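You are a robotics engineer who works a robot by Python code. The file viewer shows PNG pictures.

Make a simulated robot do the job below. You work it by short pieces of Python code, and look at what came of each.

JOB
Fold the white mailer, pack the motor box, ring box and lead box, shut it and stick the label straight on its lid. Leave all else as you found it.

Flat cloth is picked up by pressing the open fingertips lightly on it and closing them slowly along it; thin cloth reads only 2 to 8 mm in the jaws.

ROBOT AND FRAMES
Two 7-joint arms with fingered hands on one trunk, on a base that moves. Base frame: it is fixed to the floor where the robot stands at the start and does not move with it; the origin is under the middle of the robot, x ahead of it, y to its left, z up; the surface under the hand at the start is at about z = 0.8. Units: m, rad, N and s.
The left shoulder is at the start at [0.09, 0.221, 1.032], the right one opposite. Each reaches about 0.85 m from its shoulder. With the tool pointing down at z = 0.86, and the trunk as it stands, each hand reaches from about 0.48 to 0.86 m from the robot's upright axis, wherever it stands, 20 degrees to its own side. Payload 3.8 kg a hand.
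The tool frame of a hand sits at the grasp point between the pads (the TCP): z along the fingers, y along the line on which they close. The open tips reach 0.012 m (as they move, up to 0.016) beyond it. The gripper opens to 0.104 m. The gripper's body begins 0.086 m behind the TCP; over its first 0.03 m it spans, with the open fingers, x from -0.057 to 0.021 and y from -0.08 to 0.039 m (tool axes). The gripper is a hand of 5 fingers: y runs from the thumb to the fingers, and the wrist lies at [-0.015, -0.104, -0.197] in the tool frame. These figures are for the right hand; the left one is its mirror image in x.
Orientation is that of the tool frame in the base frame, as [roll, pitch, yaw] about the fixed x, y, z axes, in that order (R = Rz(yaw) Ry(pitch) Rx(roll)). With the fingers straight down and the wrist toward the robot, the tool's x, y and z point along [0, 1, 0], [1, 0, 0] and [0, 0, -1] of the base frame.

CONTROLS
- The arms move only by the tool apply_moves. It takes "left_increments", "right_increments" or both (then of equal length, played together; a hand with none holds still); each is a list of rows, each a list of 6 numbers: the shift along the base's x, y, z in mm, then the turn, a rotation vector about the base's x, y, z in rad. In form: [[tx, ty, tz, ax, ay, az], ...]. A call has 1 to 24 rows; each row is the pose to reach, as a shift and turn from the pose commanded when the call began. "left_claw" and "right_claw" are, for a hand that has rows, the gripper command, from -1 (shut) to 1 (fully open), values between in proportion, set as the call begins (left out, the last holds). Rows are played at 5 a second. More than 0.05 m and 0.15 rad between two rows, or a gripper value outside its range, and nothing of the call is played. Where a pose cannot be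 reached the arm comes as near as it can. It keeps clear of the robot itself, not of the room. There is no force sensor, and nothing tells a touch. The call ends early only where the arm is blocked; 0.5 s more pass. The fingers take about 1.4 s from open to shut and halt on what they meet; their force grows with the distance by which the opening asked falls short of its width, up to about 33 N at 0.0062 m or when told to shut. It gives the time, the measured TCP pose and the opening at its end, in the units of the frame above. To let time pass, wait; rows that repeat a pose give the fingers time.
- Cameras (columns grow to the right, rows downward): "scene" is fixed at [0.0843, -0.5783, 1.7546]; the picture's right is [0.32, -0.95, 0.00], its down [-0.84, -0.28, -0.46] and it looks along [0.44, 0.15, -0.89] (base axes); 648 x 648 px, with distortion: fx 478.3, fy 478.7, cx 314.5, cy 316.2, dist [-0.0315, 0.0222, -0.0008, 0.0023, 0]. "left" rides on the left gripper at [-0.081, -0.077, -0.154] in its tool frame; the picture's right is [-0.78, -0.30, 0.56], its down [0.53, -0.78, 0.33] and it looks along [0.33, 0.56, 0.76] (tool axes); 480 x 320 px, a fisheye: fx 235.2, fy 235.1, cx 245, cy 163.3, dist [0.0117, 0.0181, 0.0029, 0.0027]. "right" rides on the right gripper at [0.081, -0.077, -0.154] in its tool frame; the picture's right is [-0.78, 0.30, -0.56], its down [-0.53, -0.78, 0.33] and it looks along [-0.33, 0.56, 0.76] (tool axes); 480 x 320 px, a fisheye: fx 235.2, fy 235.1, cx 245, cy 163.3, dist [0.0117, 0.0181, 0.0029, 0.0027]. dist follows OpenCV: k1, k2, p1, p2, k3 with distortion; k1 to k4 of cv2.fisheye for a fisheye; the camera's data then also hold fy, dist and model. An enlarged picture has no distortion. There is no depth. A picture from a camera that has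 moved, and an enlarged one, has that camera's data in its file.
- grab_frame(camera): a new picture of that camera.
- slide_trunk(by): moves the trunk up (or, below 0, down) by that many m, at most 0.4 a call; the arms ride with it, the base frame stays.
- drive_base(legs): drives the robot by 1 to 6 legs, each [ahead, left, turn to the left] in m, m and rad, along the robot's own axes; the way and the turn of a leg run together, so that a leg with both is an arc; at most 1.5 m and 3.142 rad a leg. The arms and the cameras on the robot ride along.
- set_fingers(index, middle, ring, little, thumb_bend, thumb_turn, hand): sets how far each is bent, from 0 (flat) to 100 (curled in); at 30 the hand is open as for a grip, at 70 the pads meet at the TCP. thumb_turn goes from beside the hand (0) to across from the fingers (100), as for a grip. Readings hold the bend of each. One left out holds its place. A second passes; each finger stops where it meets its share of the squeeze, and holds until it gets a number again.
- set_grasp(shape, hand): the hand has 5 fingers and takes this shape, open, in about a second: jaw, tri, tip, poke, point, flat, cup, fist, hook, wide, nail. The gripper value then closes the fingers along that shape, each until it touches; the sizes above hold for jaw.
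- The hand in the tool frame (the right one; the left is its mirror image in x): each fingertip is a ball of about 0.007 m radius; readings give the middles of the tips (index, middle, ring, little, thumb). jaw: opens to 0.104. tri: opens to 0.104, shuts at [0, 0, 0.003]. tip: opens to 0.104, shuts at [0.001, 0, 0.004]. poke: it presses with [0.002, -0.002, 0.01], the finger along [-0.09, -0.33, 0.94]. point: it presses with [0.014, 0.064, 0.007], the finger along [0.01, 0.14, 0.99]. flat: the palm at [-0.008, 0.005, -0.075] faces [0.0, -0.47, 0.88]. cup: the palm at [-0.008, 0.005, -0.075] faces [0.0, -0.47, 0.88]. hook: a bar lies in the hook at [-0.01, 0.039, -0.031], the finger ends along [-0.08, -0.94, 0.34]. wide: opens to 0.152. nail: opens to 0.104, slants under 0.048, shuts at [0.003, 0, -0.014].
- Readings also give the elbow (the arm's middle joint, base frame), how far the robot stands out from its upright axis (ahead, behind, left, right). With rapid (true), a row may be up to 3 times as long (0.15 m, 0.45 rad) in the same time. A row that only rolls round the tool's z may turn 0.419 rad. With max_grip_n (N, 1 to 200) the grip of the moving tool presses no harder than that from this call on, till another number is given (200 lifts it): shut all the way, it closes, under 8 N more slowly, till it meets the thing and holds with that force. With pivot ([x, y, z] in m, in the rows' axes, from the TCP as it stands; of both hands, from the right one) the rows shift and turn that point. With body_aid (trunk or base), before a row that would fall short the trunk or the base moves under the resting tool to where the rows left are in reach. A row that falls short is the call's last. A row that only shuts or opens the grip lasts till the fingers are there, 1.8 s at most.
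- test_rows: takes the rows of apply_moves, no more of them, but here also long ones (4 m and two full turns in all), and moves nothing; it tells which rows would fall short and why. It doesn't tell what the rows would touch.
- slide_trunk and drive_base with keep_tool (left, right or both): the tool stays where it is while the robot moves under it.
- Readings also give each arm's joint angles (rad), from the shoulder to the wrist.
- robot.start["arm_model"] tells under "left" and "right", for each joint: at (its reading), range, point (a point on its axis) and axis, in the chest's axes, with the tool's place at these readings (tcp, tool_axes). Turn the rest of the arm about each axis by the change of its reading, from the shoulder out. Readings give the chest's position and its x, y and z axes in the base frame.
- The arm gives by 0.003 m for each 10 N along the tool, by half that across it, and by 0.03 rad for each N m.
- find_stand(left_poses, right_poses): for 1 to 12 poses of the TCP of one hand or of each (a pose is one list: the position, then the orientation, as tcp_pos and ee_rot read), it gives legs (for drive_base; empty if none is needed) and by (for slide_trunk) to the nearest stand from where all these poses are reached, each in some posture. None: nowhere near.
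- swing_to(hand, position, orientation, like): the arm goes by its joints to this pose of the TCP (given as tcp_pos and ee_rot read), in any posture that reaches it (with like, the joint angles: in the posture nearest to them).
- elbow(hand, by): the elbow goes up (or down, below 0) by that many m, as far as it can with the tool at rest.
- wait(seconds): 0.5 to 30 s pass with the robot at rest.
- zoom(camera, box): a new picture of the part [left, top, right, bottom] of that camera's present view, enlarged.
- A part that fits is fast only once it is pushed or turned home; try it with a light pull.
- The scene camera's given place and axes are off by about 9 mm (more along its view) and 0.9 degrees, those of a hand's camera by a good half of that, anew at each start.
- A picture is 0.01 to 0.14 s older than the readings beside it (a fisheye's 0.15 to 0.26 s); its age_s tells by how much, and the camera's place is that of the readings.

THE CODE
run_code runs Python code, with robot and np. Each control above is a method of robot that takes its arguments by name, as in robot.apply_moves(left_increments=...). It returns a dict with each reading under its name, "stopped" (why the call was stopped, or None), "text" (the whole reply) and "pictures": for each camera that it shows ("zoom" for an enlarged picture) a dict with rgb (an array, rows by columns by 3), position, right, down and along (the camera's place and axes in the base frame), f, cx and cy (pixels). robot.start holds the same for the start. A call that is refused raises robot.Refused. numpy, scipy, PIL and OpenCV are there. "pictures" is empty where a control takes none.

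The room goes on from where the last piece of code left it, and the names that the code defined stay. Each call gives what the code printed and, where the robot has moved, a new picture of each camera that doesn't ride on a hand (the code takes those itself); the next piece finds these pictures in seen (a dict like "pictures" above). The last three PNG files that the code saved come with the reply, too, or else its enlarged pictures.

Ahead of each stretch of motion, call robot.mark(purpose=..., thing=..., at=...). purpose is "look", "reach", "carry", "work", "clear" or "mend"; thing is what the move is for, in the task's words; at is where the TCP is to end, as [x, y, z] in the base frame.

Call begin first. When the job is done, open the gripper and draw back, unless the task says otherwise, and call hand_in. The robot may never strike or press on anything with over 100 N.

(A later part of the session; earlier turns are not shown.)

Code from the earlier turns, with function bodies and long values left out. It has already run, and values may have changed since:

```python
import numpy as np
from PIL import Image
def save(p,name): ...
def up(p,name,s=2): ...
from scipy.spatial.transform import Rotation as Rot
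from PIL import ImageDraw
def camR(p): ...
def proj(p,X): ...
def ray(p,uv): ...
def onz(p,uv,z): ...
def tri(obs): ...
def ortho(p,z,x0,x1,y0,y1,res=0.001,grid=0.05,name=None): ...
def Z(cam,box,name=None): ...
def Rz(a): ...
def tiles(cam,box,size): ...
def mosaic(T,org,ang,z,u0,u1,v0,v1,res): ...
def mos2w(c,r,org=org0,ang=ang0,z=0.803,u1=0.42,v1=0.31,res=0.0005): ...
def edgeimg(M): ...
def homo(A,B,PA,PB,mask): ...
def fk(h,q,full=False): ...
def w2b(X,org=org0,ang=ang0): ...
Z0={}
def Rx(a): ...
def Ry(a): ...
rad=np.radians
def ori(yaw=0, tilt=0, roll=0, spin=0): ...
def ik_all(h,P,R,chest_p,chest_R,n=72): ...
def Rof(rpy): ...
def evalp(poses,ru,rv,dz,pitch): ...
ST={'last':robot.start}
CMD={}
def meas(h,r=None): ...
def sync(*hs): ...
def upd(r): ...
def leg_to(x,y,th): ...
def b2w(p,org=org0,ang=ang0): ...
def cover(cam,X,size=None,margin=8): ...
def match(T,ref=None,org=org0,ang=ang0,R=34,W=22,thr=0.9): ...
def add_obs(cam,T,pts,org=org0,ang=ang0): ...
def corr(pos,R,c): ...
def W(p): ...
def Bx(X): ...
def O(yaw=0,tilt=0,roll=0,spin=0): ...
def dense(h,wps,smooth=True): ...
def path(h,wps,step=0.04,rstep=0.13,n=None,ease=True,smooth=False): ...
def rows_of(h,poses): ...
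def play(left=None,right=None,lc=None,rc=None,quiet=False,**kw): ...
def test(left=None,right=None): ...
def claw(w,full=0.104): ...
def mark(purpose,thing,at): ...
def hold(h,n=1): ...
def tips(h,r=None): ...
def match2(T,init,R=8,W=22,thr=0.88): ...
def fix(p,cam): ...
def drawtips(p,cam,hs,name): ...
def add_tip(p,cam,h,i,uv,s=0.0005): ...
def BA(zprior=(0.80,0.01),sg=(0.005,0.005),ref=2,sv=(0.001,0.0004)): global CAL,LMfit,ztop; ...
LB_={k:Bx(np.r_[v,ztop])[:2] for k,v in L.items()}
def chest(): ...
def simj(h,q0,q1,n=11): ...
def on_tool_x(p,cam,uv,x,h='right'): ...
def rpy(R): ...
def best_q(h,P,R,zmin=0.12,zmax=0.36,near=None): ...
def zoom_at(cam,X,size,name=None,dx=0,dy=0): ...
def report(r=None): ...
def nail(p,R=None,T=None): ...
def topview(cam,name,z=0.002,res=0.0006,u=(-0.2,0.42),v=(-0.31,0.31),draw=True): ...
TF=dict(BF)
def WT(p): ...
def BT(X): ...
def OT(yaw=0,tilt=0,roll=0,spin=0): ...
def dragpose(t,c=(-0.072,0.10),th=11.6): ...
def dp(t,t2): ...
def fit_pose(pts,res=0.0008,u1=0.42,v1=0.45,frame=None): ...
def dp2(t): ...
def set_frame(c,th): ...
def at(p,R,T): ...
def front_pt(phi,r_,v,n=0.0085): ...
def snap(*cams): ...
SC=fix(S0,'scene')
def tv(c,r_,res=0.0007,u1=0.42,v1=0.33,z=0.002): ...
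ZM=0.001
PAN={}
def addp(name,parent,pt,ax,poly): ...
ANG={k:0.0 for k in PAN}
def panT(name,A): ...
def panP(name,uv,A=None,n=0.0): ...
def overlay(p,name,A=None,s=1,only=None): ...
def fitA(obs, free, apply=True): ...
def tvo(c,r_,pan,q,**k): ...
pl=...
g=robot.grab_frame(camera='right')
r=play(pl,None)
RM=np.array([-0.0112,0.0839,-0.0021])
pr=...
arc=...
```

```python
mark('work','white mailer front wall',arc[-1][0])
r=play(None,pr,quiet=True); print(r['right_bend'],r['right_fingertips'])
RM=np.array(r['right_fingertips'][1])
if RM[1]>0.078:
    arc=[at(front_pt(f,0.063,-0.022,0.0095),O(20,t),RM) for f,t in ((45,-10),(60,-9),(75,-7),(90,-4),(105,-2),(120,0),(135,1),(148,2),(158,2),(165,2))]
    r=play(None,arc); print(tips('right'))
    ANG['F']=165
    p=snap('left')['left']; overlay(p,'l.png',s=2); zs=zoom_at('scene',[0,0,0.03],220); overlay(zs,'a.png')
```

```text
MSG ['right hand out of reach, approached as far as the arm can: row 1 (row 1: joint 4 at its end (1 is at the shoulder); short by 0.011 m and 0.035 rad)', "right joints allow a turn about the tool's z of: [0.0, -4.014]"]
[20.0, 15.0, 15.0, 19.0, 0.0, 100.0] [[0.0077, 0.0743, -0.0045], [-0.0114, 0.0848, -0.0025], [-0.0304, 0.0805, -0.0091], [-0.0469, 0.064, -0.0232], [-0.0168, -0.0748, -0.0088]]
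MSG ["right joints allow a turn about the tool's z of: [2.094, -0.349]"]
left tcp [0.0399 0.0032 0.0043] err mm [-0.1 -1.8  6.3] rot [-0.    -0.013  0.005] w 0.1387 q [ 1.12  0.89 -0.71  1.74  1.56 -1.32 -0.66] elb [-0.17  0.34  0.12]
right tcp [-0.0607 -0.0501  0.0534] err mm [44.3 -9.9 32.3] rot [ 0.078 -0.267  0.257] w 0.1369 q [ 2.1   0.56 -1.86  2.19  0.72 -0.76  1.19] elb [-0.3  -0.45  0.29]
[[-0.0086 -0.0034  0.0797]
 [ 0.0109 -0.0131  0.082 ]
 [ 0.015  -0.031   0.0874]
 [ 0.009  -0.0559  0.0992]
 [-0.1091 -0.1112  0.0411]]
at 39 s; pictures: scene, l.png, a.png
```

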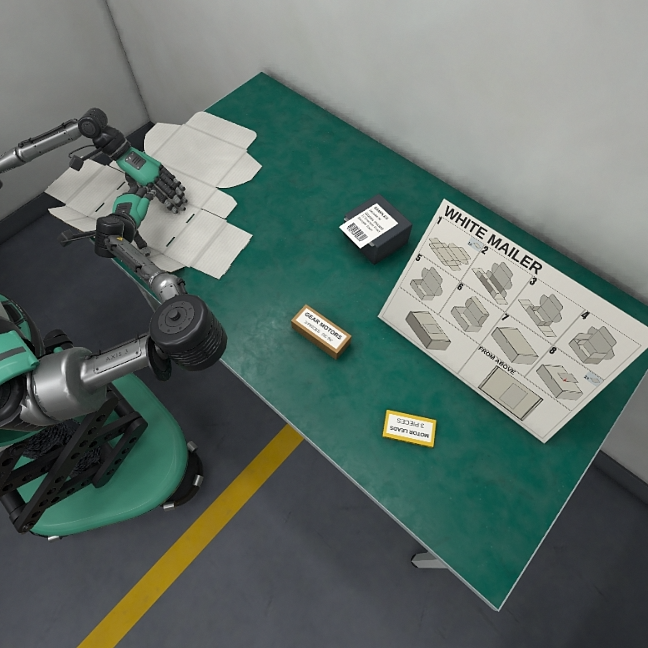

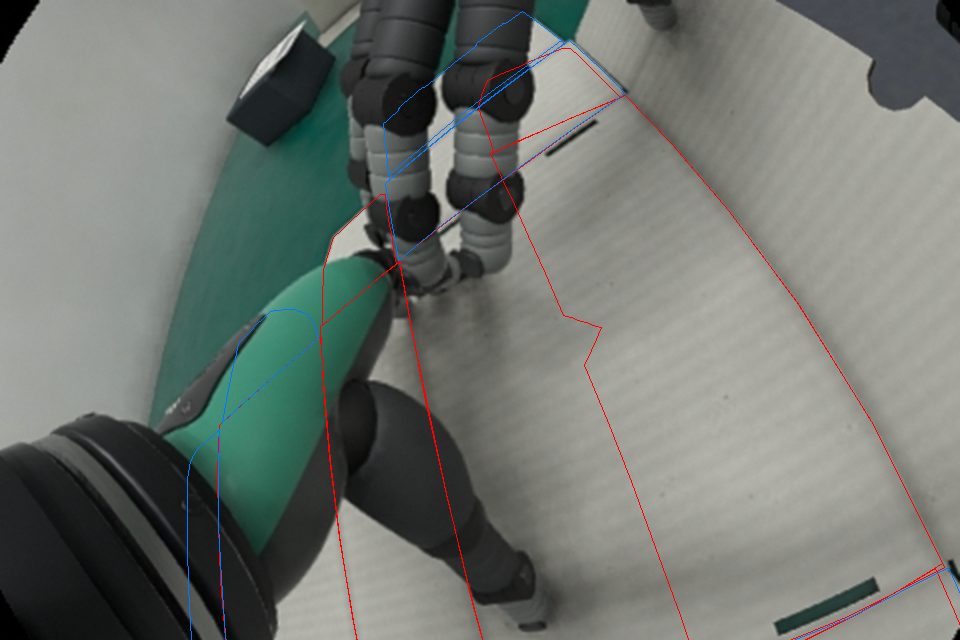

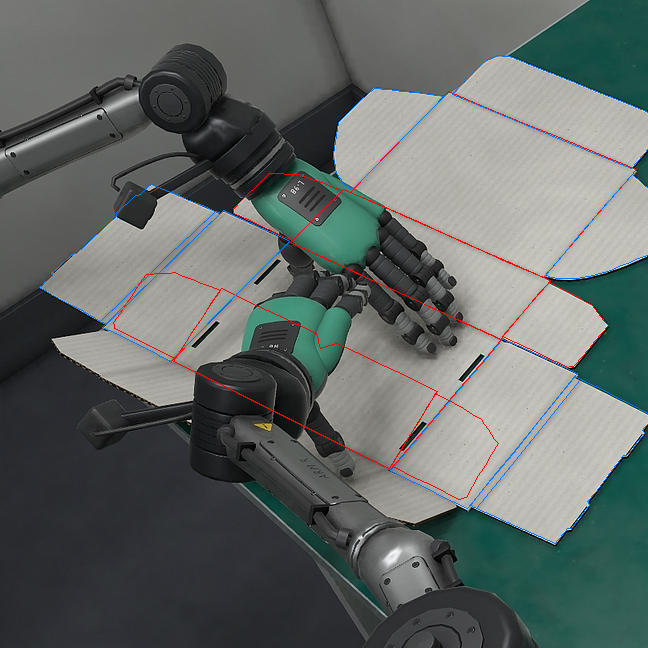

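```python
class Short(Exception): pass
def play(left=None,right=None,lc=None,rc=None,quiet=False,**kw):
    seq={h:list(s) for h,s in (('left',left),('right',right)) if s}
    n=max(len(s) for s in seq.values())
    for s in seq.values(): s+= [s[-1]]*(n-len(s))
    for i in range(0,n,24):
        a=dict(kw)
        for h,s in seq.items(): a[h+'_increments']=rows_of(h,s[i:i+24])
        if i==0:
            if lc is not None: a['left_claw']=float(lc)
            if rc is not None: a['right_claw']=float(rc)
        r=upd(robot.apply_moves(**a))
        for h,s in seq.items(): CMD[h]=(np.array(s[i:i+24][-1][0]),np.array(s[i:i+24][-1][1]))
        extra=[l for l in r['text'].split('\n') if ':' not in l.split(' ')[0] and not l.startswith(('left_','right_','trunk travel','robot x','stands out','chest ')) and 'joints allow' not in l]
        if extra: print('MSG',extra)
        far=[h for h in seq if np.linalg.norm(meas(h)[0]-CMD[h][0])>0.015]
        if r.get('stopped') or any(('out of reach' in l or 'short' in l) for l in extra) or far:
            report(r); sync(*seq); raise Short(str(extra)+str(far))
    if not quiet: report(r)
    return r
def reach(h,poses):
    cp,cR=chest(); S=cR@Z0[h][2][1][0]+cp; w=Z0[h][1].T@(Z0[h][2][5][0]-Z0[h][0])
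    return np.array([np.linalg.norm(p+R@w-S) for p,R in poses])
def steps(h,poses):
    ps=[CMD[h]]+list(poses)
    return max(np.linalg.norm(ps[i+1][0]-ps[i][0]) for i in range(len(poses))),max(Rot.from_matrix(ps[i+1][1]@ps[i][1].T).magnitude() for i in range(len(poses)))
def test(left=None,right=None):
    for h,s in (('left',left),('right',right)):
        if s:
            s=list(s); d=reach(h,s); st_=steps(h,s)
            if len(s)>24: s=[s[i] for i in np.linspace(0,len(s)-1,24).round().astype(int)]
            print(h,'d %.3f..%.3f'%(d.min(),d.max()),'step %.3f %.3f'%st_,robot.test_rows(**{h+'_increments':rows_of(h,s)})['text'].split('\n')[0])
sync('right')
pr=path('right',[at([-0.02,-0.013,0.105],O(30,10),RM),at([-0.09,-0.015,0.10],O(20,-6),RM),at([-0.152,-0.02,0.08],O(16,-13),RM),at([-0.160,-0.022,0.04],O(16,-14),RM)],smooth=True)
arc=[at(front_pt(f,0.063,-0.022,0.0095),O(y,t),RM) for f,t,y in ((45,-13,17),(60,-11,18),(75,-8,19),(90,-5,20),(105,-2,20),(120,0,20),(135,1,20),(148,2,20),(158,2,20),(165,2,20))]
test(None,pr+arc); print(reach('right',pr+arc)); print([Bx(p+R@np.array(r['right_fingertips'][4])).round(3) for p,R in pr])
```

```text
right d 0.291..0.344 step 0.039 0.115 every row is in reach
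[0.3309 0.3261 0.3248 0.3258 0.3219 0.3054 0.2986 0.2908 0.3081 0.3101 0.31   0.3113 0.3138 0.32   0.3288 0.3347 0.3406 0.3441]
[array([-0.133, -0.106,  0.068]), array([-0.158, -0.1  ,  0.088]), array([-0.185, -0.093,  0.104]), array([-0.213, -0.085,  0.117]), array([-0.245, -0.078,  0.125]), array([-0.284, -0.074,  0.125]), array([-0.3  , -0.074,  0.117]), array([-0.304, -0.075,  0.086])]
at 39 s; pictures: scene
```

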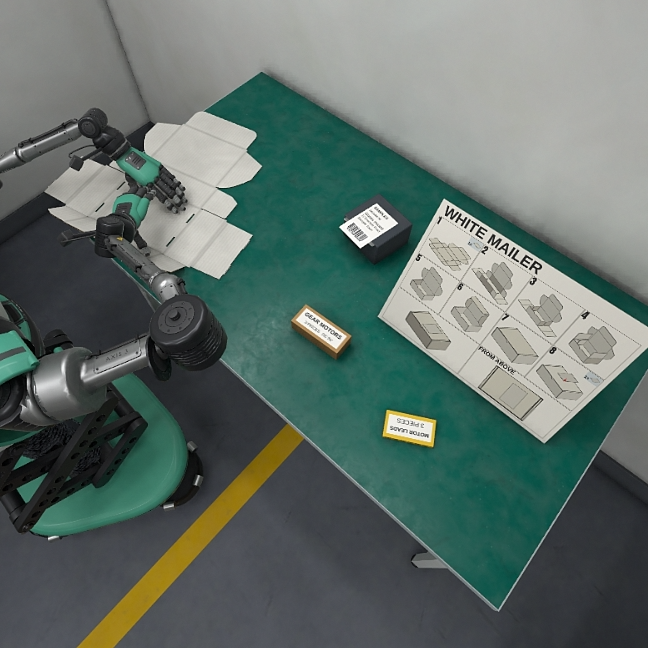

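```python
mark('mend','white mailer front wall',pr[-1][0])
r=play(None,pr)
mark('work','white mailer front wall',arc[-1][0])
r=play(None,arc); print(tips('right'))
ANG['F']=165
p=snap('left')['left']; overlay(p,'l.png',s=2); zs=zoom_at('scene',[0,0,0.03],220); overlay(zs,'a.png')
```

```text
left tcp [0.0398 0.0045 0.0026] err mm [-0.2 -0.5  4.6] rot [ 0.007 -0.012  0.001] w 0.1388 q [ 1.11  0.88 -0.71  1.73  1.55 -1.33 -0.66] elb [-0.18  0.34  0.12]
right tcp [-0.2425 -0.0347  0.0569] err mm [ 0.4 -0.8 -1.2] rot [-0.004 -0.002 -0.001] w 0.1364 q [ 2.32  0.32 -1.71  2.37  1.48 -1.24  1.54] elb [-0.28 -0.38  0.36]
left tcp [0.0412 0.0051 0.0024] err mm [1.2 0.1 4.4] rot [ 0.001 -0.017 -0.002] w 0.1384 q [ 1.11  0.88 -0.71  1.73  1.55 -1.32 -0.67] elb [-0.18  0.34  0.11]
right tcp [-0.1056 -0.0422  0.0285] err mm [-0.5 -1.9  7.4] rot [ 0.006 -0.042 -0.006] w 0.1365 q [ 2.2   0.38 -1.9   2.19  0.96 -1.03  1.46] elb [-0.28 -0.4   0.32]
[[-0.0387 -0.01    0.0386]
 [-0.0154 -0.0237  0.0435]
 [-0.0216 -0.0436  0.044 ]
 [-0.0282 -0.0656  0.0601]
 [-0.1719 -0.0842  0.0317]]
at 44 s; pictures: scene, l.png, a.png
```

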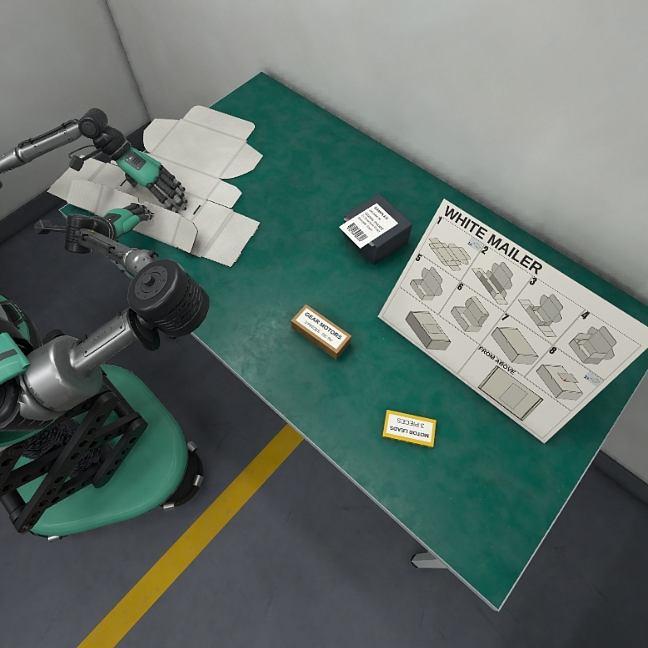

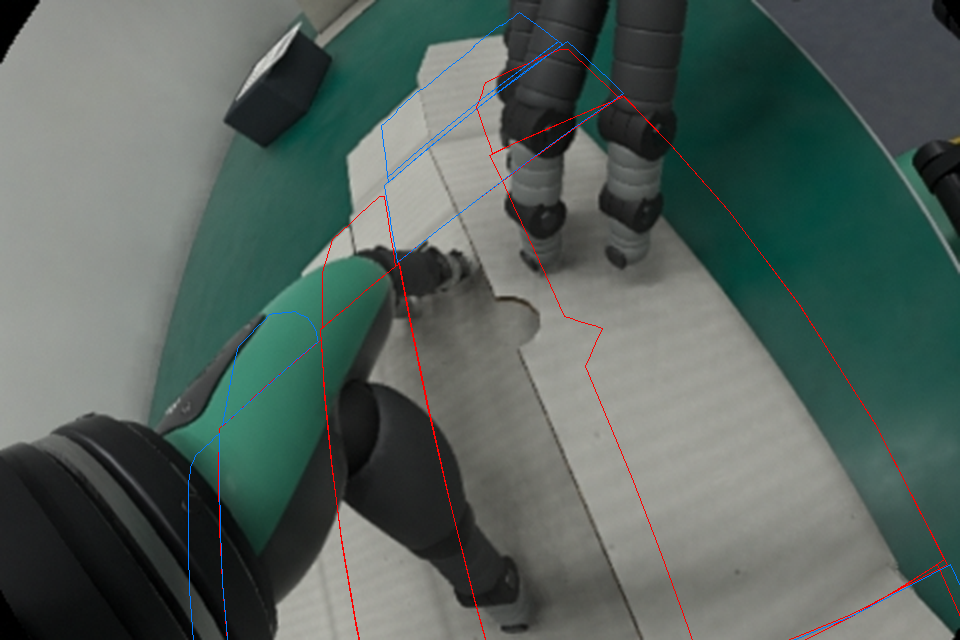

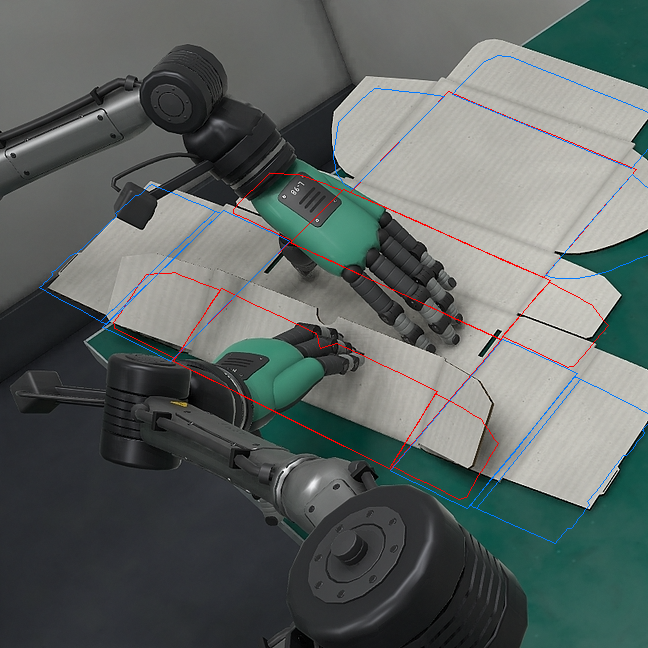

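```python
M=topview('scene','a.png',res=0.0007,v=(-0.33,0.33),u=(-0.2,0.42),draw=False)
zl=zoom_at('left',[0.0,0.0,0.045],90,'b.png')
```

```text
at 44 s; pictures: a.png, b.png
```

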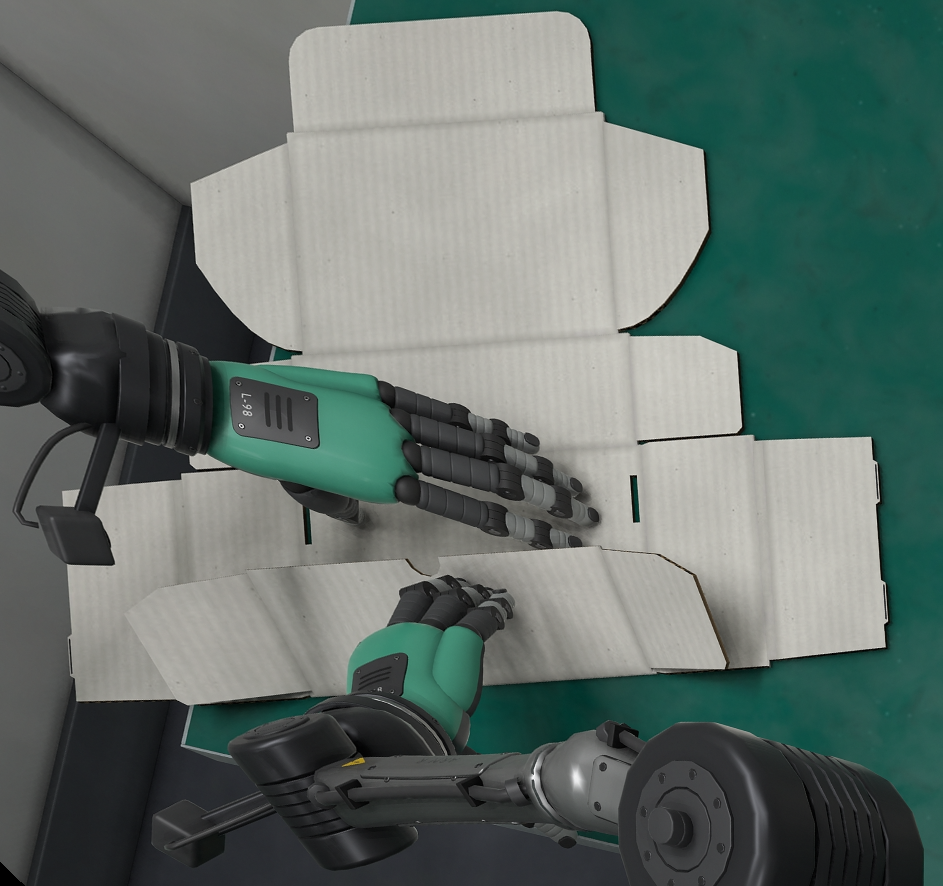

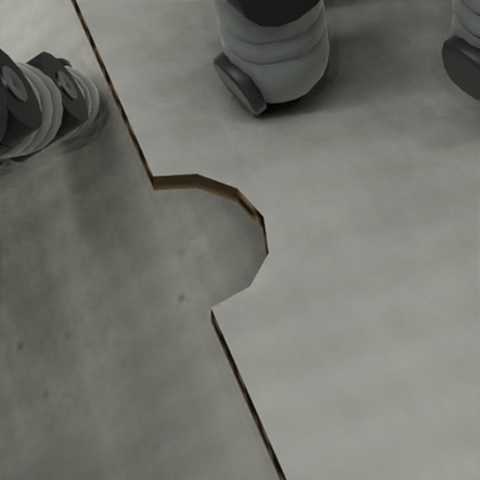

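```python
ob=[tvo(191,184,'DL',LB_['P6']),tvo(703,150,'DR',LB_['P5']),tvo(603,112,'lid',LB_['P7']),tvo(871,437,'IR',LB_['P1']),tvo(884,648,'IR',LB_['P2']),tvo(635,498.5,'base',LB_['RB']),tvo(77,701,'IL',(-.074,.284)),
 tvo(600,547,'F',(-.1578,-.119)),tvo(247,569,'F',(-.1578,.119)),(zl,(153,184),'F',(-.1578,-.0115)),(zl,(212,314),'F',(-.1578,.0115))]
ANG['F']=140
fitA(ob,['du','dv','th','F'])
print(tips('left'),tips('right'))
```

```text
{'du': 22.1, 'dv': -1.5, 'th': 3.8, 'F': 145.2} res mm [0.5 0.4 0.8 0.3 1.5 0.4 0.3 0.8 1.5 1.2 1.7]
frame in T [-0.0273  0.1174  0.0007] 19.822044252387666
[[ 0.0085 -0.072   0.0104]
 [ 0.0289 -0.0816  0.0088]
 [ 0.0469 -0.075   0.0132]
 [ 0.0648 -0.0641  0.0315]
 [ 0.0407  0.079   0.0092]] [[-0.0612 -0.0044  0.0386]
 [-0.0389 -0.0197  0.0435]
 [-0.0464 -0.0391  0.044 ]
 [-0.0544 -0.0606  0.0601]
 [-0.1991 -0.0695  0.0317]]
at 44 s; pictures: none, as the robot has not moved
```

```python
P1_,R1_=CMD['right']; dW=lambda d: W(d)-W([0,0,0])
r=play(None,[(P1_+dW([0.004,0,-0.0065]),R1_)]*2,quiet=True)
zl=zoom_at('left',[-0.015,0.0,0.04],90,'b.png'); ANG['F']=153; overlay(zl,'b.png',only=['F'])
print(tips('right'))
```

```text
[[-0.0586 -0.0063  0.0392]
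 [-0.0372 -0.0222  0.0434]
 [-0.0441 -0.0411  0.0448]
 [-0.0527 -0.0627  0.0606]
 [-0.1955 -0.0705  0.0287]]
at 44 s; pictures: scene, b.png
```

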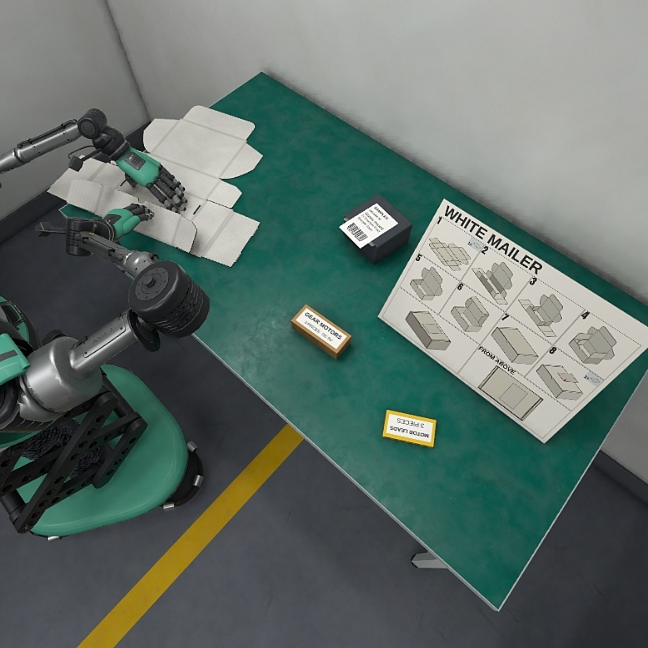

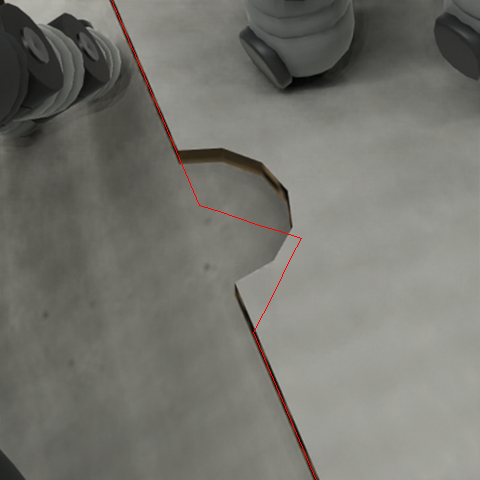

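```python
arc=[at(front_pt(f,r_,-0.022,0.0095),O(y,t),RM) for f,t,y,r_ in ((145,2,17,0.056),(130,1,17,0.06),(112,-1,17,0.063),(94,-3,17,0.064),(76,-6,16,0.066),(60,-9,15,0.07))]
test(None,arc)
mark('clear','white mailer front wall',arc[-1][0])
r=play(None,arc)
ANG['F']=80
p=snap('left')['left']; overlay(p,'l.png',s=2); zl=zoom_at('left',[-0.10,0.0,0.075],100,'b.png'); M=topview('scene','a.png',res=0.0007,v=(-0.33,0.33),u=(-0.2,0.42))
```

```text
right d 0.318..0.351 step 0.022 0.055 every row is in reach
left tcp [0.0197 0.0043 0.0039] err mm [ 1.4 -1.   5.9] rot [-0.008 -0.012 -0.   ] w 0.1409 q [ 1.11  0.88 -0.7   1.74  1.56 -1.32 -0.67] elb [-0.17  0.35  0.12]
right tcp [-0.2066 -0.0356  0.0676] err mm [ 0.9 -2.9 -0.1] rot [-0.002 -0.005  0.   ] w 0.1364 q [ 2.33  0.41 -1.76  2.28  1.41 -1.15  1.35] elb [-0.34 -0.38  0.36]
at 46 s; pictures: scene, l.png, b.png, a.png
```

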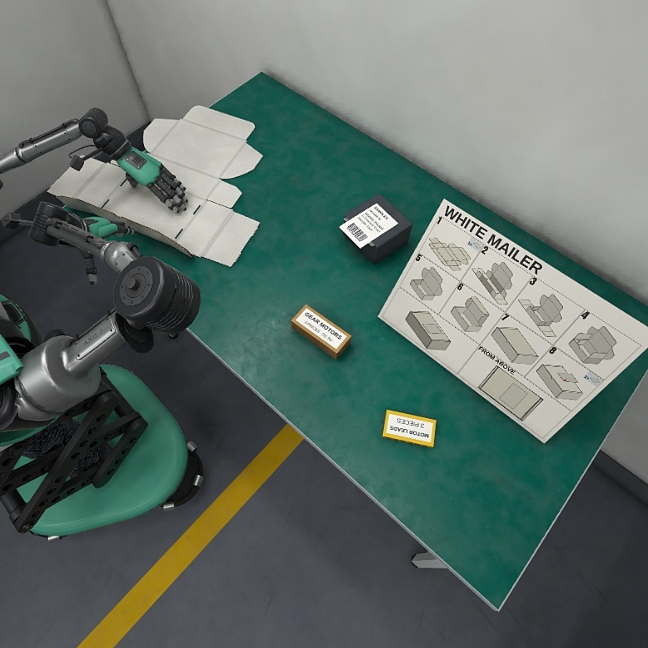

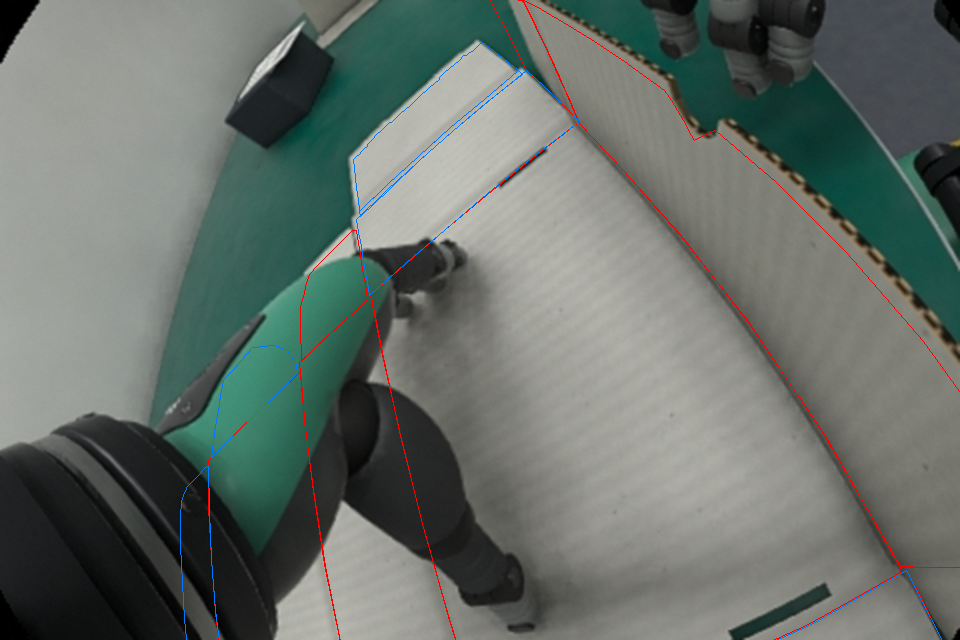

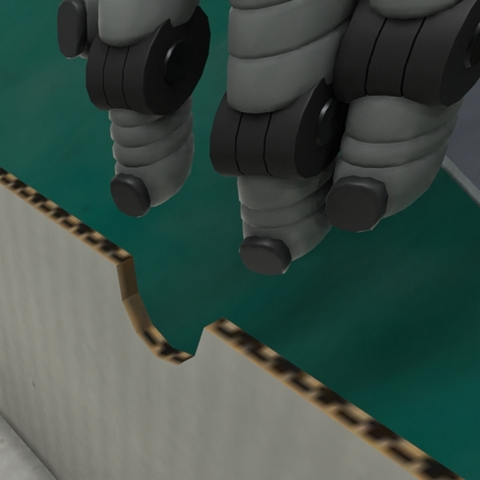

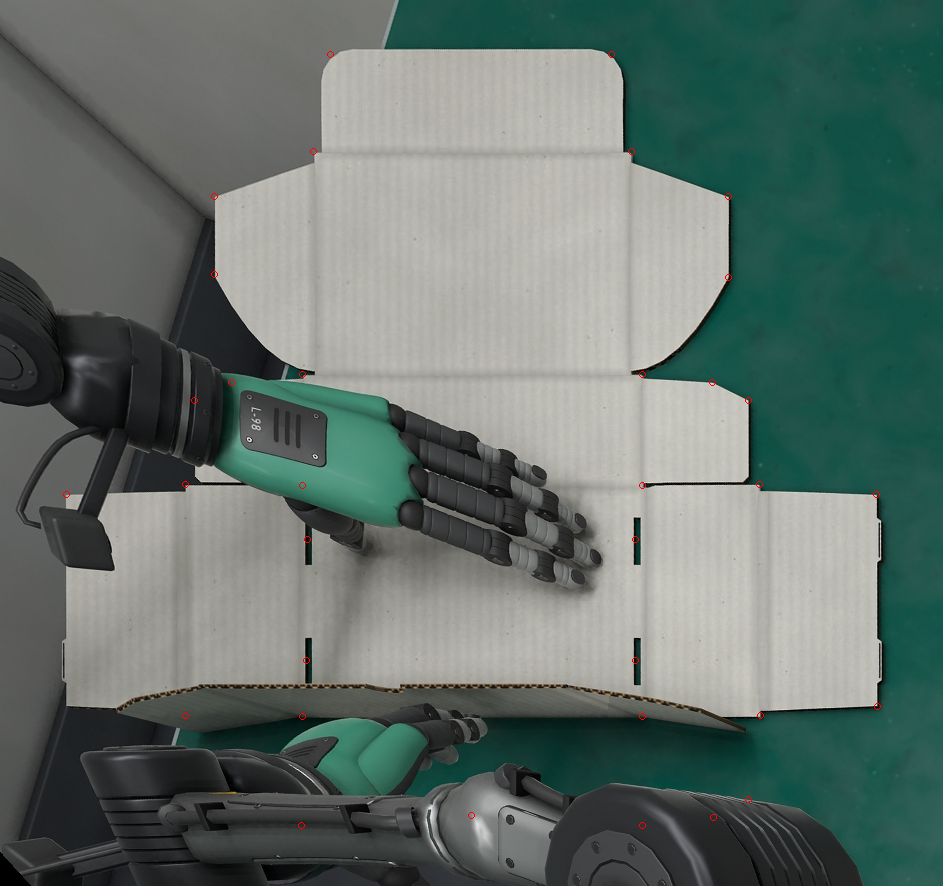

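```python
ob=[tvo(568,687,'F',(-.1578,-.119)),tvo(200,687,'F',(-.1578,.119)),(zl,(124,257),'F',(-.1578,-.0115)),(zl,(216,323),'F',(-.1578,.0115)),tvo(745,730,'FR',(-.087,-.194)),tvo(118,709,'FL',(-.1397,.194)),tvo(640,698,'FR',(-.1524,-.169))]
fitA(ob,['F','FL','FR'])
zs=zoom_at('scene',[-0.08,-0.13,0.04],108); overlay(zs,'a.png')
zl2=zoom_at('left',[-0.08,0.125,0.0],80,'b.png')
```

```text
{'F': 76.3, 'FL': -7.8, 'FR': -8.8} res mm [1.8 1.9 2.  1.9 0.4 1.9 5.2]
at 46 s; pictures: a.png, b.png
```

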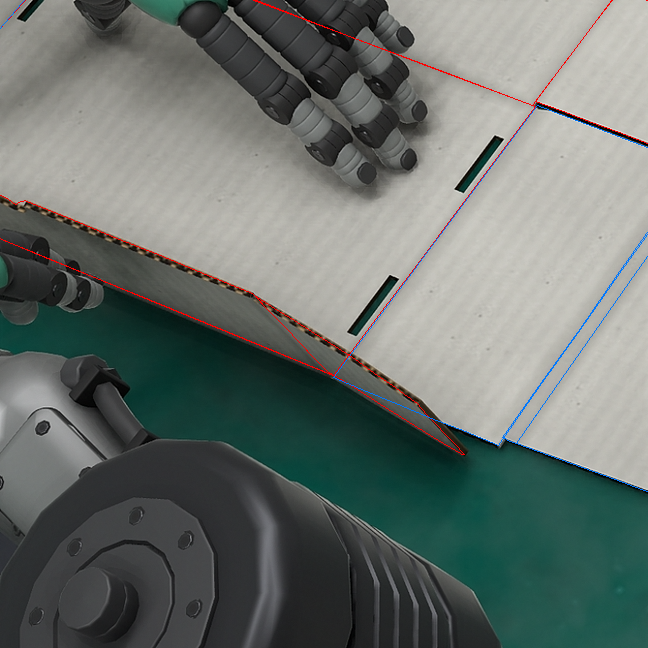

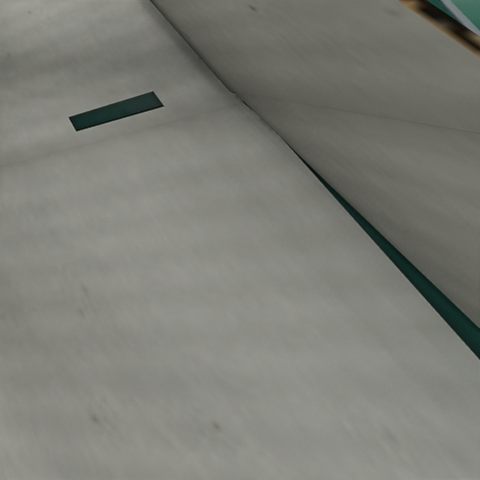

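```python
pp=snap('right'); pR=pp['right']
zs=Z('scene',[0,300,260,560],'a.png')
x,y,t=ST['last']['robot x, y, heading']; print('robot in T',BT([x,y,0])[:2],np.degrees(t-TF['ang']), ST['last']['stands out'])
print('leg foot',BT(onz(SC,[[172,335]],0.0)))
for z in (0.1,0.2,0.3): print(z,(BT(onz(SC,[[203,480],[190,450],[165,405],[140,378],[175,508]],z))[:,:2]-BT([x,y,0])[:2]).round(2).tolist())
```

```text
robot in T [-0.5584 -0.0471] 0.22217819709213651 [0.628, 0.384, 0.513, 0.377]
leg foot [[-0.1307  0.242  -0.7982]]
0.1 [[0.17, -0.27], [0.2, -0.16], [0.23, 0.03], [0.23, 0.17], [0.04, -0.28]]
0.2 [[0.17, -0.3], [0.2, -0.2], [0.23, -0.02], [0.23, 0.12], [0.06, -0.3]]
0.3 [[0.18, -0.33], [0.2, -0.23], [0.23, -0.07], [0.23, 0.07], [0.07, -0.33]]
at 46 s; pictures: r.png, a.png
```

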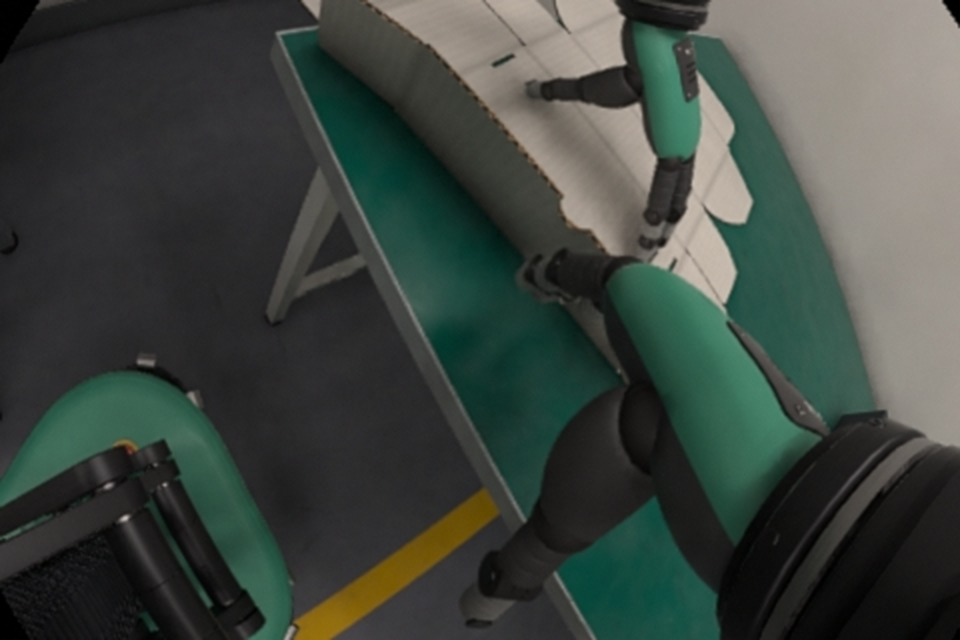

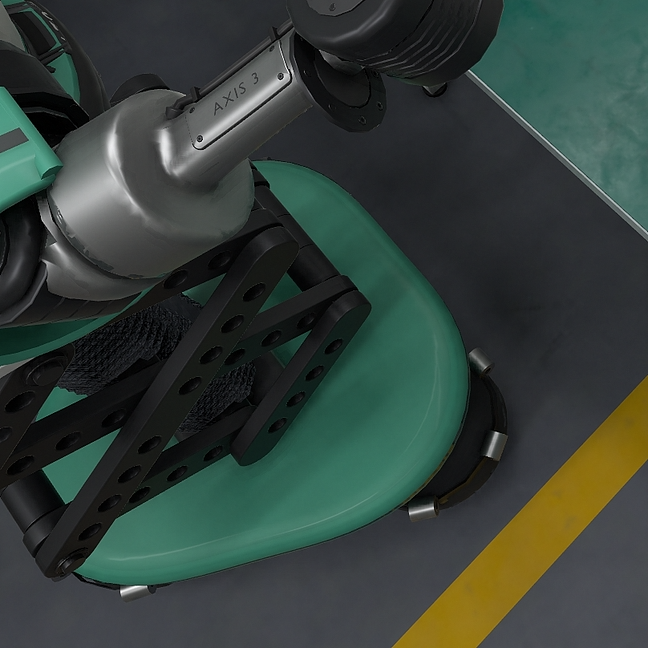

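```python
LI=np.array([-0.0084,0.0728,-0.0051])
pl=path('left',[(W([0.02,0.015,0.03]),O(-90,1)),at([0.06,0.04,0.09],O(-87,3),LI),at([0.10,0.14,0.08],O(-84,5),LI)],smooth=True)
pr=path('right',[at([-0.125,-0.018,0.10],O(17,-8),RM),at([-0.10,0.035,0.115],O(25,-5),RM)],smooth=True,n=len(pl))
test(pl,pr)
mark('reach','white mailer back wall',W([0.19,0.25,0.08]))
r=play(pl,pr)
t_=WT([-0.485,0.02,0]); r=upd(robot.drive_base(legs=[leg_to(t_[0],t_[1],TF['ang'])])); sync()
r=upd(robot.set_fingers(index=0,middle=0,ring=0,little=0,hand='left')); print(r['left_bend'],r['left_fingertips']); report(); sync()
print(tips('left'),tips('right'))
pp=snap('left','right'); overlay(pp['left'],'l.png',s=2); overlay(pp['right'],'r.png',s=2)
```

```text
left d 0.444..0.521 step 0.041 0.027 every row is in reach
right d 0.316..0.353 step 0.015 0.038 every row is in reach
left tcp [0.1002 0.2117 0.0691] err mm [-0.6 -0.9  0.5] rot [ 0.002 -0.005 -0.004] w 0.1386 q [ 1.11  1.15 -0.47  1.37  1.84 -1.53 -1.04] elb [-0.2   0.41  0.17]
right tcp [-0.1801  0.0083  0.1208] err mm [ 1.4 -1.2  0.9] rot [-0.001  0.003 -0.005] w 0.1364 q [ 2.35  0.33 -1.65  2.13  1.51 -1.12  1.14] elb [-0.33 -0.36  0.37]
[1.0, 0.0, 0.0, 0.0, 15.0, 100.0] [[-0.0116, 0.0953, -0.0251], [0.0099, 0.107, -0.0194], [0.0325, 0.0982, -0.0244], [0.0548, 0.076, -0.0379], [0.0133, -0.0727, -0.0058]]
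left tcp [0.1897 0.2478 0.0685] err mm [-0.4 -0.5  0.2] rot [ 0.    -0.002  0.   ] w 0.1563 q [ 1.1   1.15 -0.47  1.37  1.84 -1.53 -1.04] elb [-0.12  0.45  0.17]
right tcp [-0.0929  0.0465  0.1208] err mm [-2.9 -0.7 -0.8] rot [ 0.    -0.001 -0.002] w 0.1364 q [ 2.35  0.33 -1.66  2.13  1.51 -1.12  1.14] elb [-0.25 -0.32  0.37]
[[0.1869 0.1543 0.1016]
 [0.2095 0.1443 0.097 ]
 [0.2311 0.1556 0.1013]
 [0.251  0.1809 0.113 ]
 [0.196  0.3217 0.0681]] [[-0.0283  0.0842  0.1185]
 [-0.0185  0.0729  0.1116]
 [-0.0077  0.0525  0.1226]
 [-0.0098  0.031   0.1406]
 [-0.1529 -0.      0.1371]]
at 52 s; pictures: scene, l.png, r.png
```

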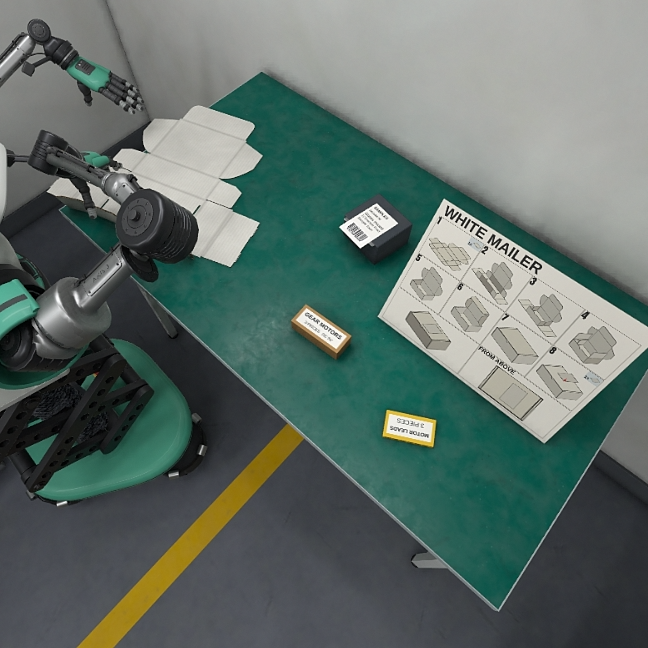

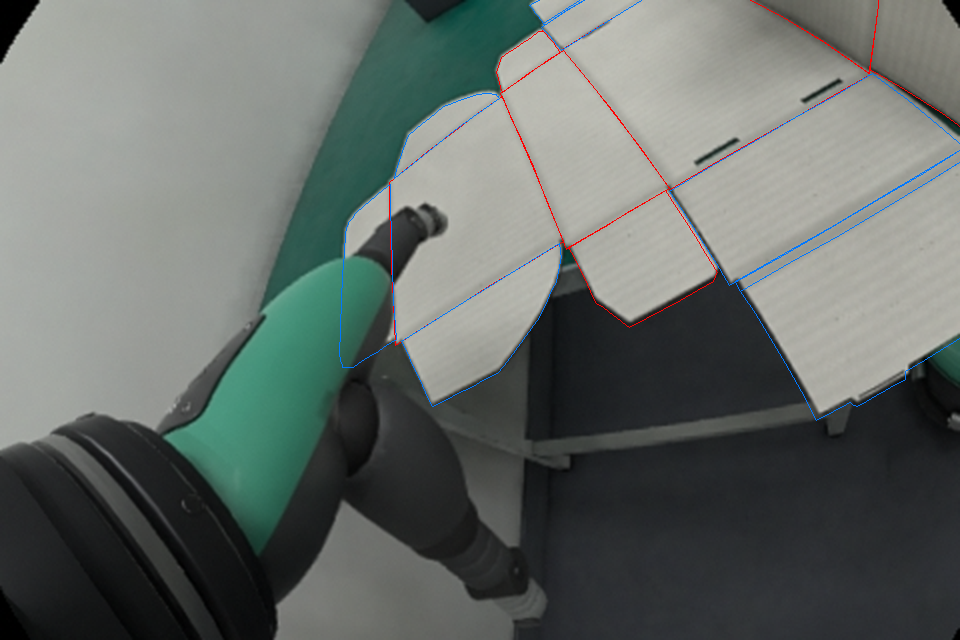

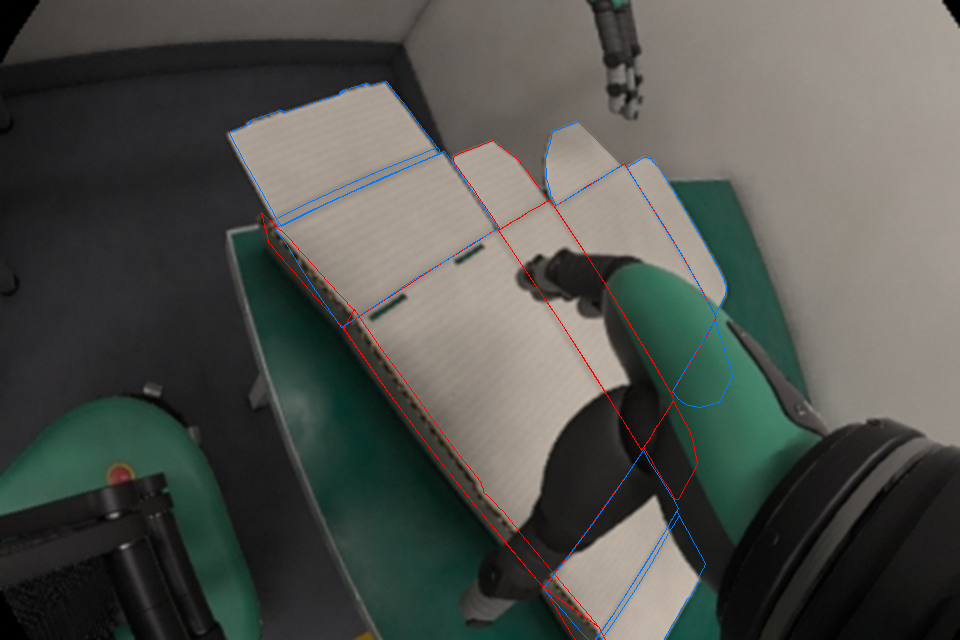

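```python
MCP=np.array([[0.006,0.018,-0.068],[-0.011,0.018,-0.066],[-0.027,0.016,-0.068],[-0.042,0.012,-0.072],[0.0,-0.032,-0.095]])
FLEN=[0.0887,0.1006,0.0932,0.0742,0.0995]
def hand_caps(h,ft):
    ft=np.array(ft,float).copy(); m=np.array([1 if h=='right' else -1,1,1]); ft*=m; caps=[]
    for i in range(5):
        fr=np.array([0.5,0.29,0.21] if i<4 else [0.45,0.32,0.23])*FLEN[i]; cp_=0.75 if i<4 else 1.3
        d=ft[i]-MCP[i]; D=np.linalg.norm(d); e1=d/D; e2=np.cross([1.,0,0],e1); e2/=np.linalg.norm(e2)
        if i==4: e2=-e2
        a=np.linspace(0,1.9,200); X=fr[0]+fr[1]*np.cos(a)+fr[2]*np.cos(a*(1+cp_)); Y=fr[1]*np.sin(a)+fr[2]*np.sin(a*(1+cp_))
        k=np.argmin(np.abs(np.hypot(X,Y)-D)); a0=-np.arctan2(Y[k],X[k]); J=[MCP[i]]
        for l,an in zip(fr,(a0,a0+a[k],a0+a[k]*(1+cp_))): J.append(J[-1]+l*(np.cos(an)*e1+np.sin(an)*e2))
        J[-1]=ft[i]; nm='imrlt'[i]; rr=(0.0095,0.009,0.0075) if i<4 else (0.016,0.010,0.008)
        for j in range(3): caps.append((nm+str(j+1),J[j],J[j+1],rr[j]))
    for x,mi in ((0.006,0),(-0.011,1),(-0.027,2),(-0.041,3)): caps.append(('palm',MCP[mi]+[0,-0.008,-0.008],np.array([-0.015+(x+0.015)*0.8,-0.04,-0.115]),0.016))
    caps.append(('wrist',np.array([-0.015,-0.066,-0.146]),np.array([-0.015,-0.104,-0.197]),0.04))
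    caps.append(('cam',np.array([0.081,-0.077,-0.156]),np.array([0.088,-0.088,-0.17]),0.024))
    return [(n,a*m,b*m,r_) for n,a,b,r_ in caps]
def cap_pts(h,pose,ft):
    P,R=pose; pts=[];rr=[];nm=[]
    for n,a,b,r_ in hand_caps(h,ft):
        for t in np.linspace(0,1,6): pts.append(a+(b-a)*t); rr.append(r_); nm.append(n)
    return Bx(np.array(pts)@R.T+P),np.array(rr),nm
def poly_dist(Q,poly):
    a=poly[:,:2]; b=np.roll(a,-1,0); q=Q[:,None,:2]; t=np.clip(((q-a)*(b-a)).sum(-1)/((b-a)**2).sum(-1),0,1)
    d2=np.linalg.norm(q-(a+t[...,None]*(b-a)),axis=-1).min(1)
    ins=(((a[:,1]>q[...,1])!=(b[:,1]>q[...,1]))&(q[...,0]<(b[:,0]-a[:,0])*(q[...,1]-a[:,1])/(b[:,1]-a[:,1]+1e-12)+a[:,0])).sum(1)%2==1
    return np.hypot(np.where(ins,0,d2),Q[:,2]-ZM)
TABLE=np.array([[-0.2025,0.283,0],[0.54,0.318,0],[0.60,-1.0,0],[-0.131,-1.04,0]])
def clear(h,pose,A=None,ft=None,thr=0.004,skip=()):
    A=A or ANG; X,rr,nm=cap_pts(h,pose,ft if ft is not None else ST['last'][h+'_fingertips']); out=[]
    for k,(par,_,_,poly) in PAN.items():
        if k in skip: continue
        R,t=panT(k,A); d=poly_dist((X-t)@R,poly)-rr-0.0013; i=np.argmin(d)
        if d[i]<thr: out.append(f'{k}:{nm[i]}{d[i]*1000:+.0f}')
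    XT=BT(W(X)); XT[:,2]=np.where(XT[:,2]>0,XT[:,2],np.minimum(0,XT[:,2]+0.025))+ZM; d=poly_dist(XT,TABLE)-rr; i=np.argmin(d)
    if d[i]<thr: out.append(f'table:{nm[i]}{d[i]*1000:+.0f}')
    return ' '.join(out)
def hand_gap(pl_,pr_,fl=None,fr=None):
    X,r1,n1=cap_pts('left',pl_,fl if fl is not None else ST['last']['left_fingertips']); Y,r2,n2=cap_pts('right',pr_,fr if fr is not None else ST['last']['right_fingertips'])
    D=np.linalg.norm(X[:,None]-Y[None],axis=-1)-r1[:,None]-r2[None]; i,j=np.unravel_index(np.argmin(D),D.shape); return f'{n1[i]}-{n2[j]} {D[i,j]*1000:.0f}'
def draw_hand(p,name,hs,s=1):
    I=Image.fromarray(p['rgb']); I=I.resize((I.width*s,I.height*s)); d=ImageDraw.Draw(I)
    for h in hs:
        X,rr,nm=cap_pts(h,meas(h),ST['last'][h+'_fingertips']); Xw=W(X); uv=proj(p,Xw)*s; z=np.linalg.norm(Xw-p['position'],axis=1)
        for (u,v),r_,zz in zip(uv,rr,z):
            q=p['f']*s*r_/((Xw[0]-p['position'])@p['along'] if 'model' not in p else zz); d.ellipse([u-q,v-q,u+q,v+q],outline=(255,255,0))
    I.save(name)
zs=fix(Z('scene',[10,5,160,155]),'scene'); draw_hand(zs,'a.png',['left'])
zr=zoom_at('right',[-0.10,0.12,0.075],70,'b.png'); zl=zoom_at('left',[0.25,0.17,0.0],100); overlay(zl,'c.png')
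```

```text
at 52 s; pictures: a.png, b.png, c.png
```

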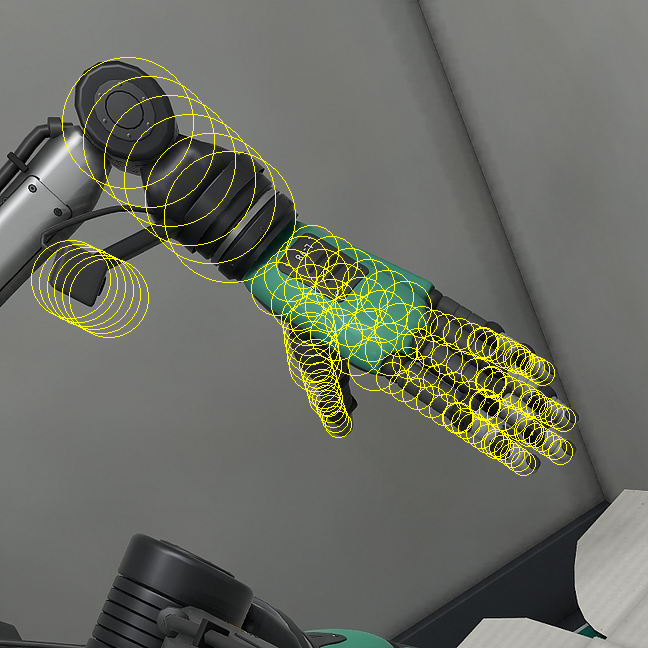

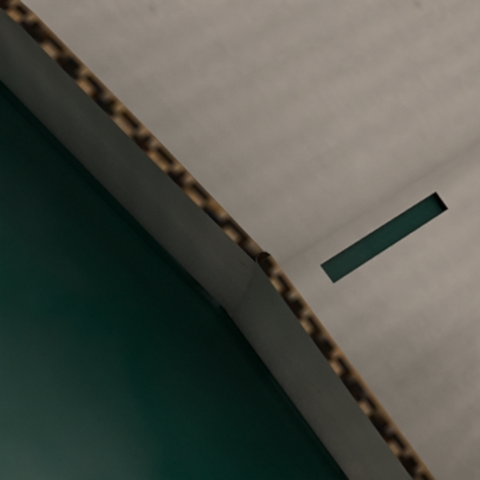

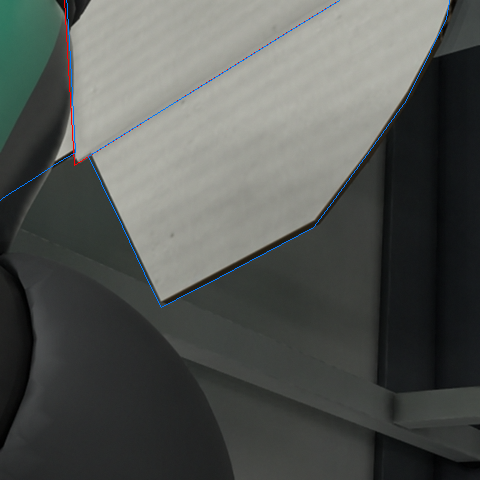

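```python
fitA([(zr,(265,260),'F',(-.1578,.119))],['F'])
LI=np.array(ST['last']['left_fingertips'][0]); RM=np.array([-0.0114,0.0848,-0.0025])
Rpin=at([-0.010,0.072,0.0095-0.008],O(22,-4),RM)
print('Rpin',clear('right',at([-0.010,0.072,0.0095],O(22,-4),RM),thr=0.012),reach('right',[Rpin]))
def back_pt(phi,r_,v,n=0.0095):
    f=rad(phi); return [0.080+r_*np.cos(f)+n*np.sin(f), v, 0.001+r_*np.sin(f)-n*np.cos(f)]
pre=[at([0.195,0.20,0.05],O(-85,8),LI),at([0.203,0.205,0.0],O(-86,12),LI),at([0.205,0.19,-0.022],O(-87,17),LI),at([0.205,0.15,-0.024],O(-88,20),LI)]
spec=[(3,0.125,0.145,-88,20),(14,0.122,0.135,-88,20),(24,0.115,0.108,-89,19),(36,0.105,0.09,-90,17),(50,0.098,0.085,-92,14),(65,0.094,0.085,-94,10),(80,0.092,0.085,-95,5),(95,0.091,0.085,-96,0),(110,0.09,0.085,-96,-3),(123,0.09,0.085,-96,-5),(135,0.09,0.085,-96,-7),(146,0.09,0.085,-96,-8)]
arc=[at(back_pt(f,r_,v),O(y,t),LI) for f,r_,v,y,t in spec]
for p in pre: print('pre',clear('left',p))
for s_,p in zip(spec,arc):
    A=dict(ANG,B=s_[0]); print(s_[0],'L',clear('left',p,A),'| R',clear('right',at([-0.010,0.072,0.0095],O(22,-4),RM),A,skip=('base',)),'|',hand_gap(p,Rpin))
test(pre+arc,[Rpin]); print(reach('left',pre+arc))
```

```text
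{'F': 74.2} res mm [1.7]
Rpin base:m3-4 F:palm+6 table:m3-1 [0.3404]
pre 
pre 
pre 
pre 
3 L DL:m1-7 | R table:m3-1 | i3-r3 217
14 L DL:i2-7 | R table:m3-1 | i3-r3 209
24 L lid:i3-0 DL:i1-10 | R table:m3-1 | i3-r2 191
36 L lid:i2-5 DL:i1-10 | R table:m3-1 | i3-r2 171
50 L lid:i2-4 DL:i1-9 | R table:m3-1 | i3-r2 153
65 L lid:i2-2 DL:palm-9 | R table:m3-1 | i3-r2 136
80 L lid:i2+0 DL:palm-2 | R table:m3-1 | i3-r2 119
95 L lid:i3+1 | R table:m3-1 | i3-r2 101
110 L lid:i3+1 | R table:m3-1 | i3-r2 81
123 L lid:i3+1 | R table:m3-1 | i3-m1 61
135 L lid:i3+1 | R tuck:wrist-11 table:m3-1 | i3-m1 43
146 L lid:i3+1 | R lid:palm-17 tuck:wrist-29 table:m3-1 | i3-m1 28
left d 0.368..0.583 step 0.072 0.089 every row is in reach
right d 0.340..0.340 step 0.116 0.047 every row is in reach
[0.5459 0.5701 0.5831 0.5805 0.5736 0.5613 0.5433 0.5216 0.5046 0.4871 0.4651 0.443  0.4185 0.3983 0.3812 0.3677]
at 52 s; pictures: scene
```

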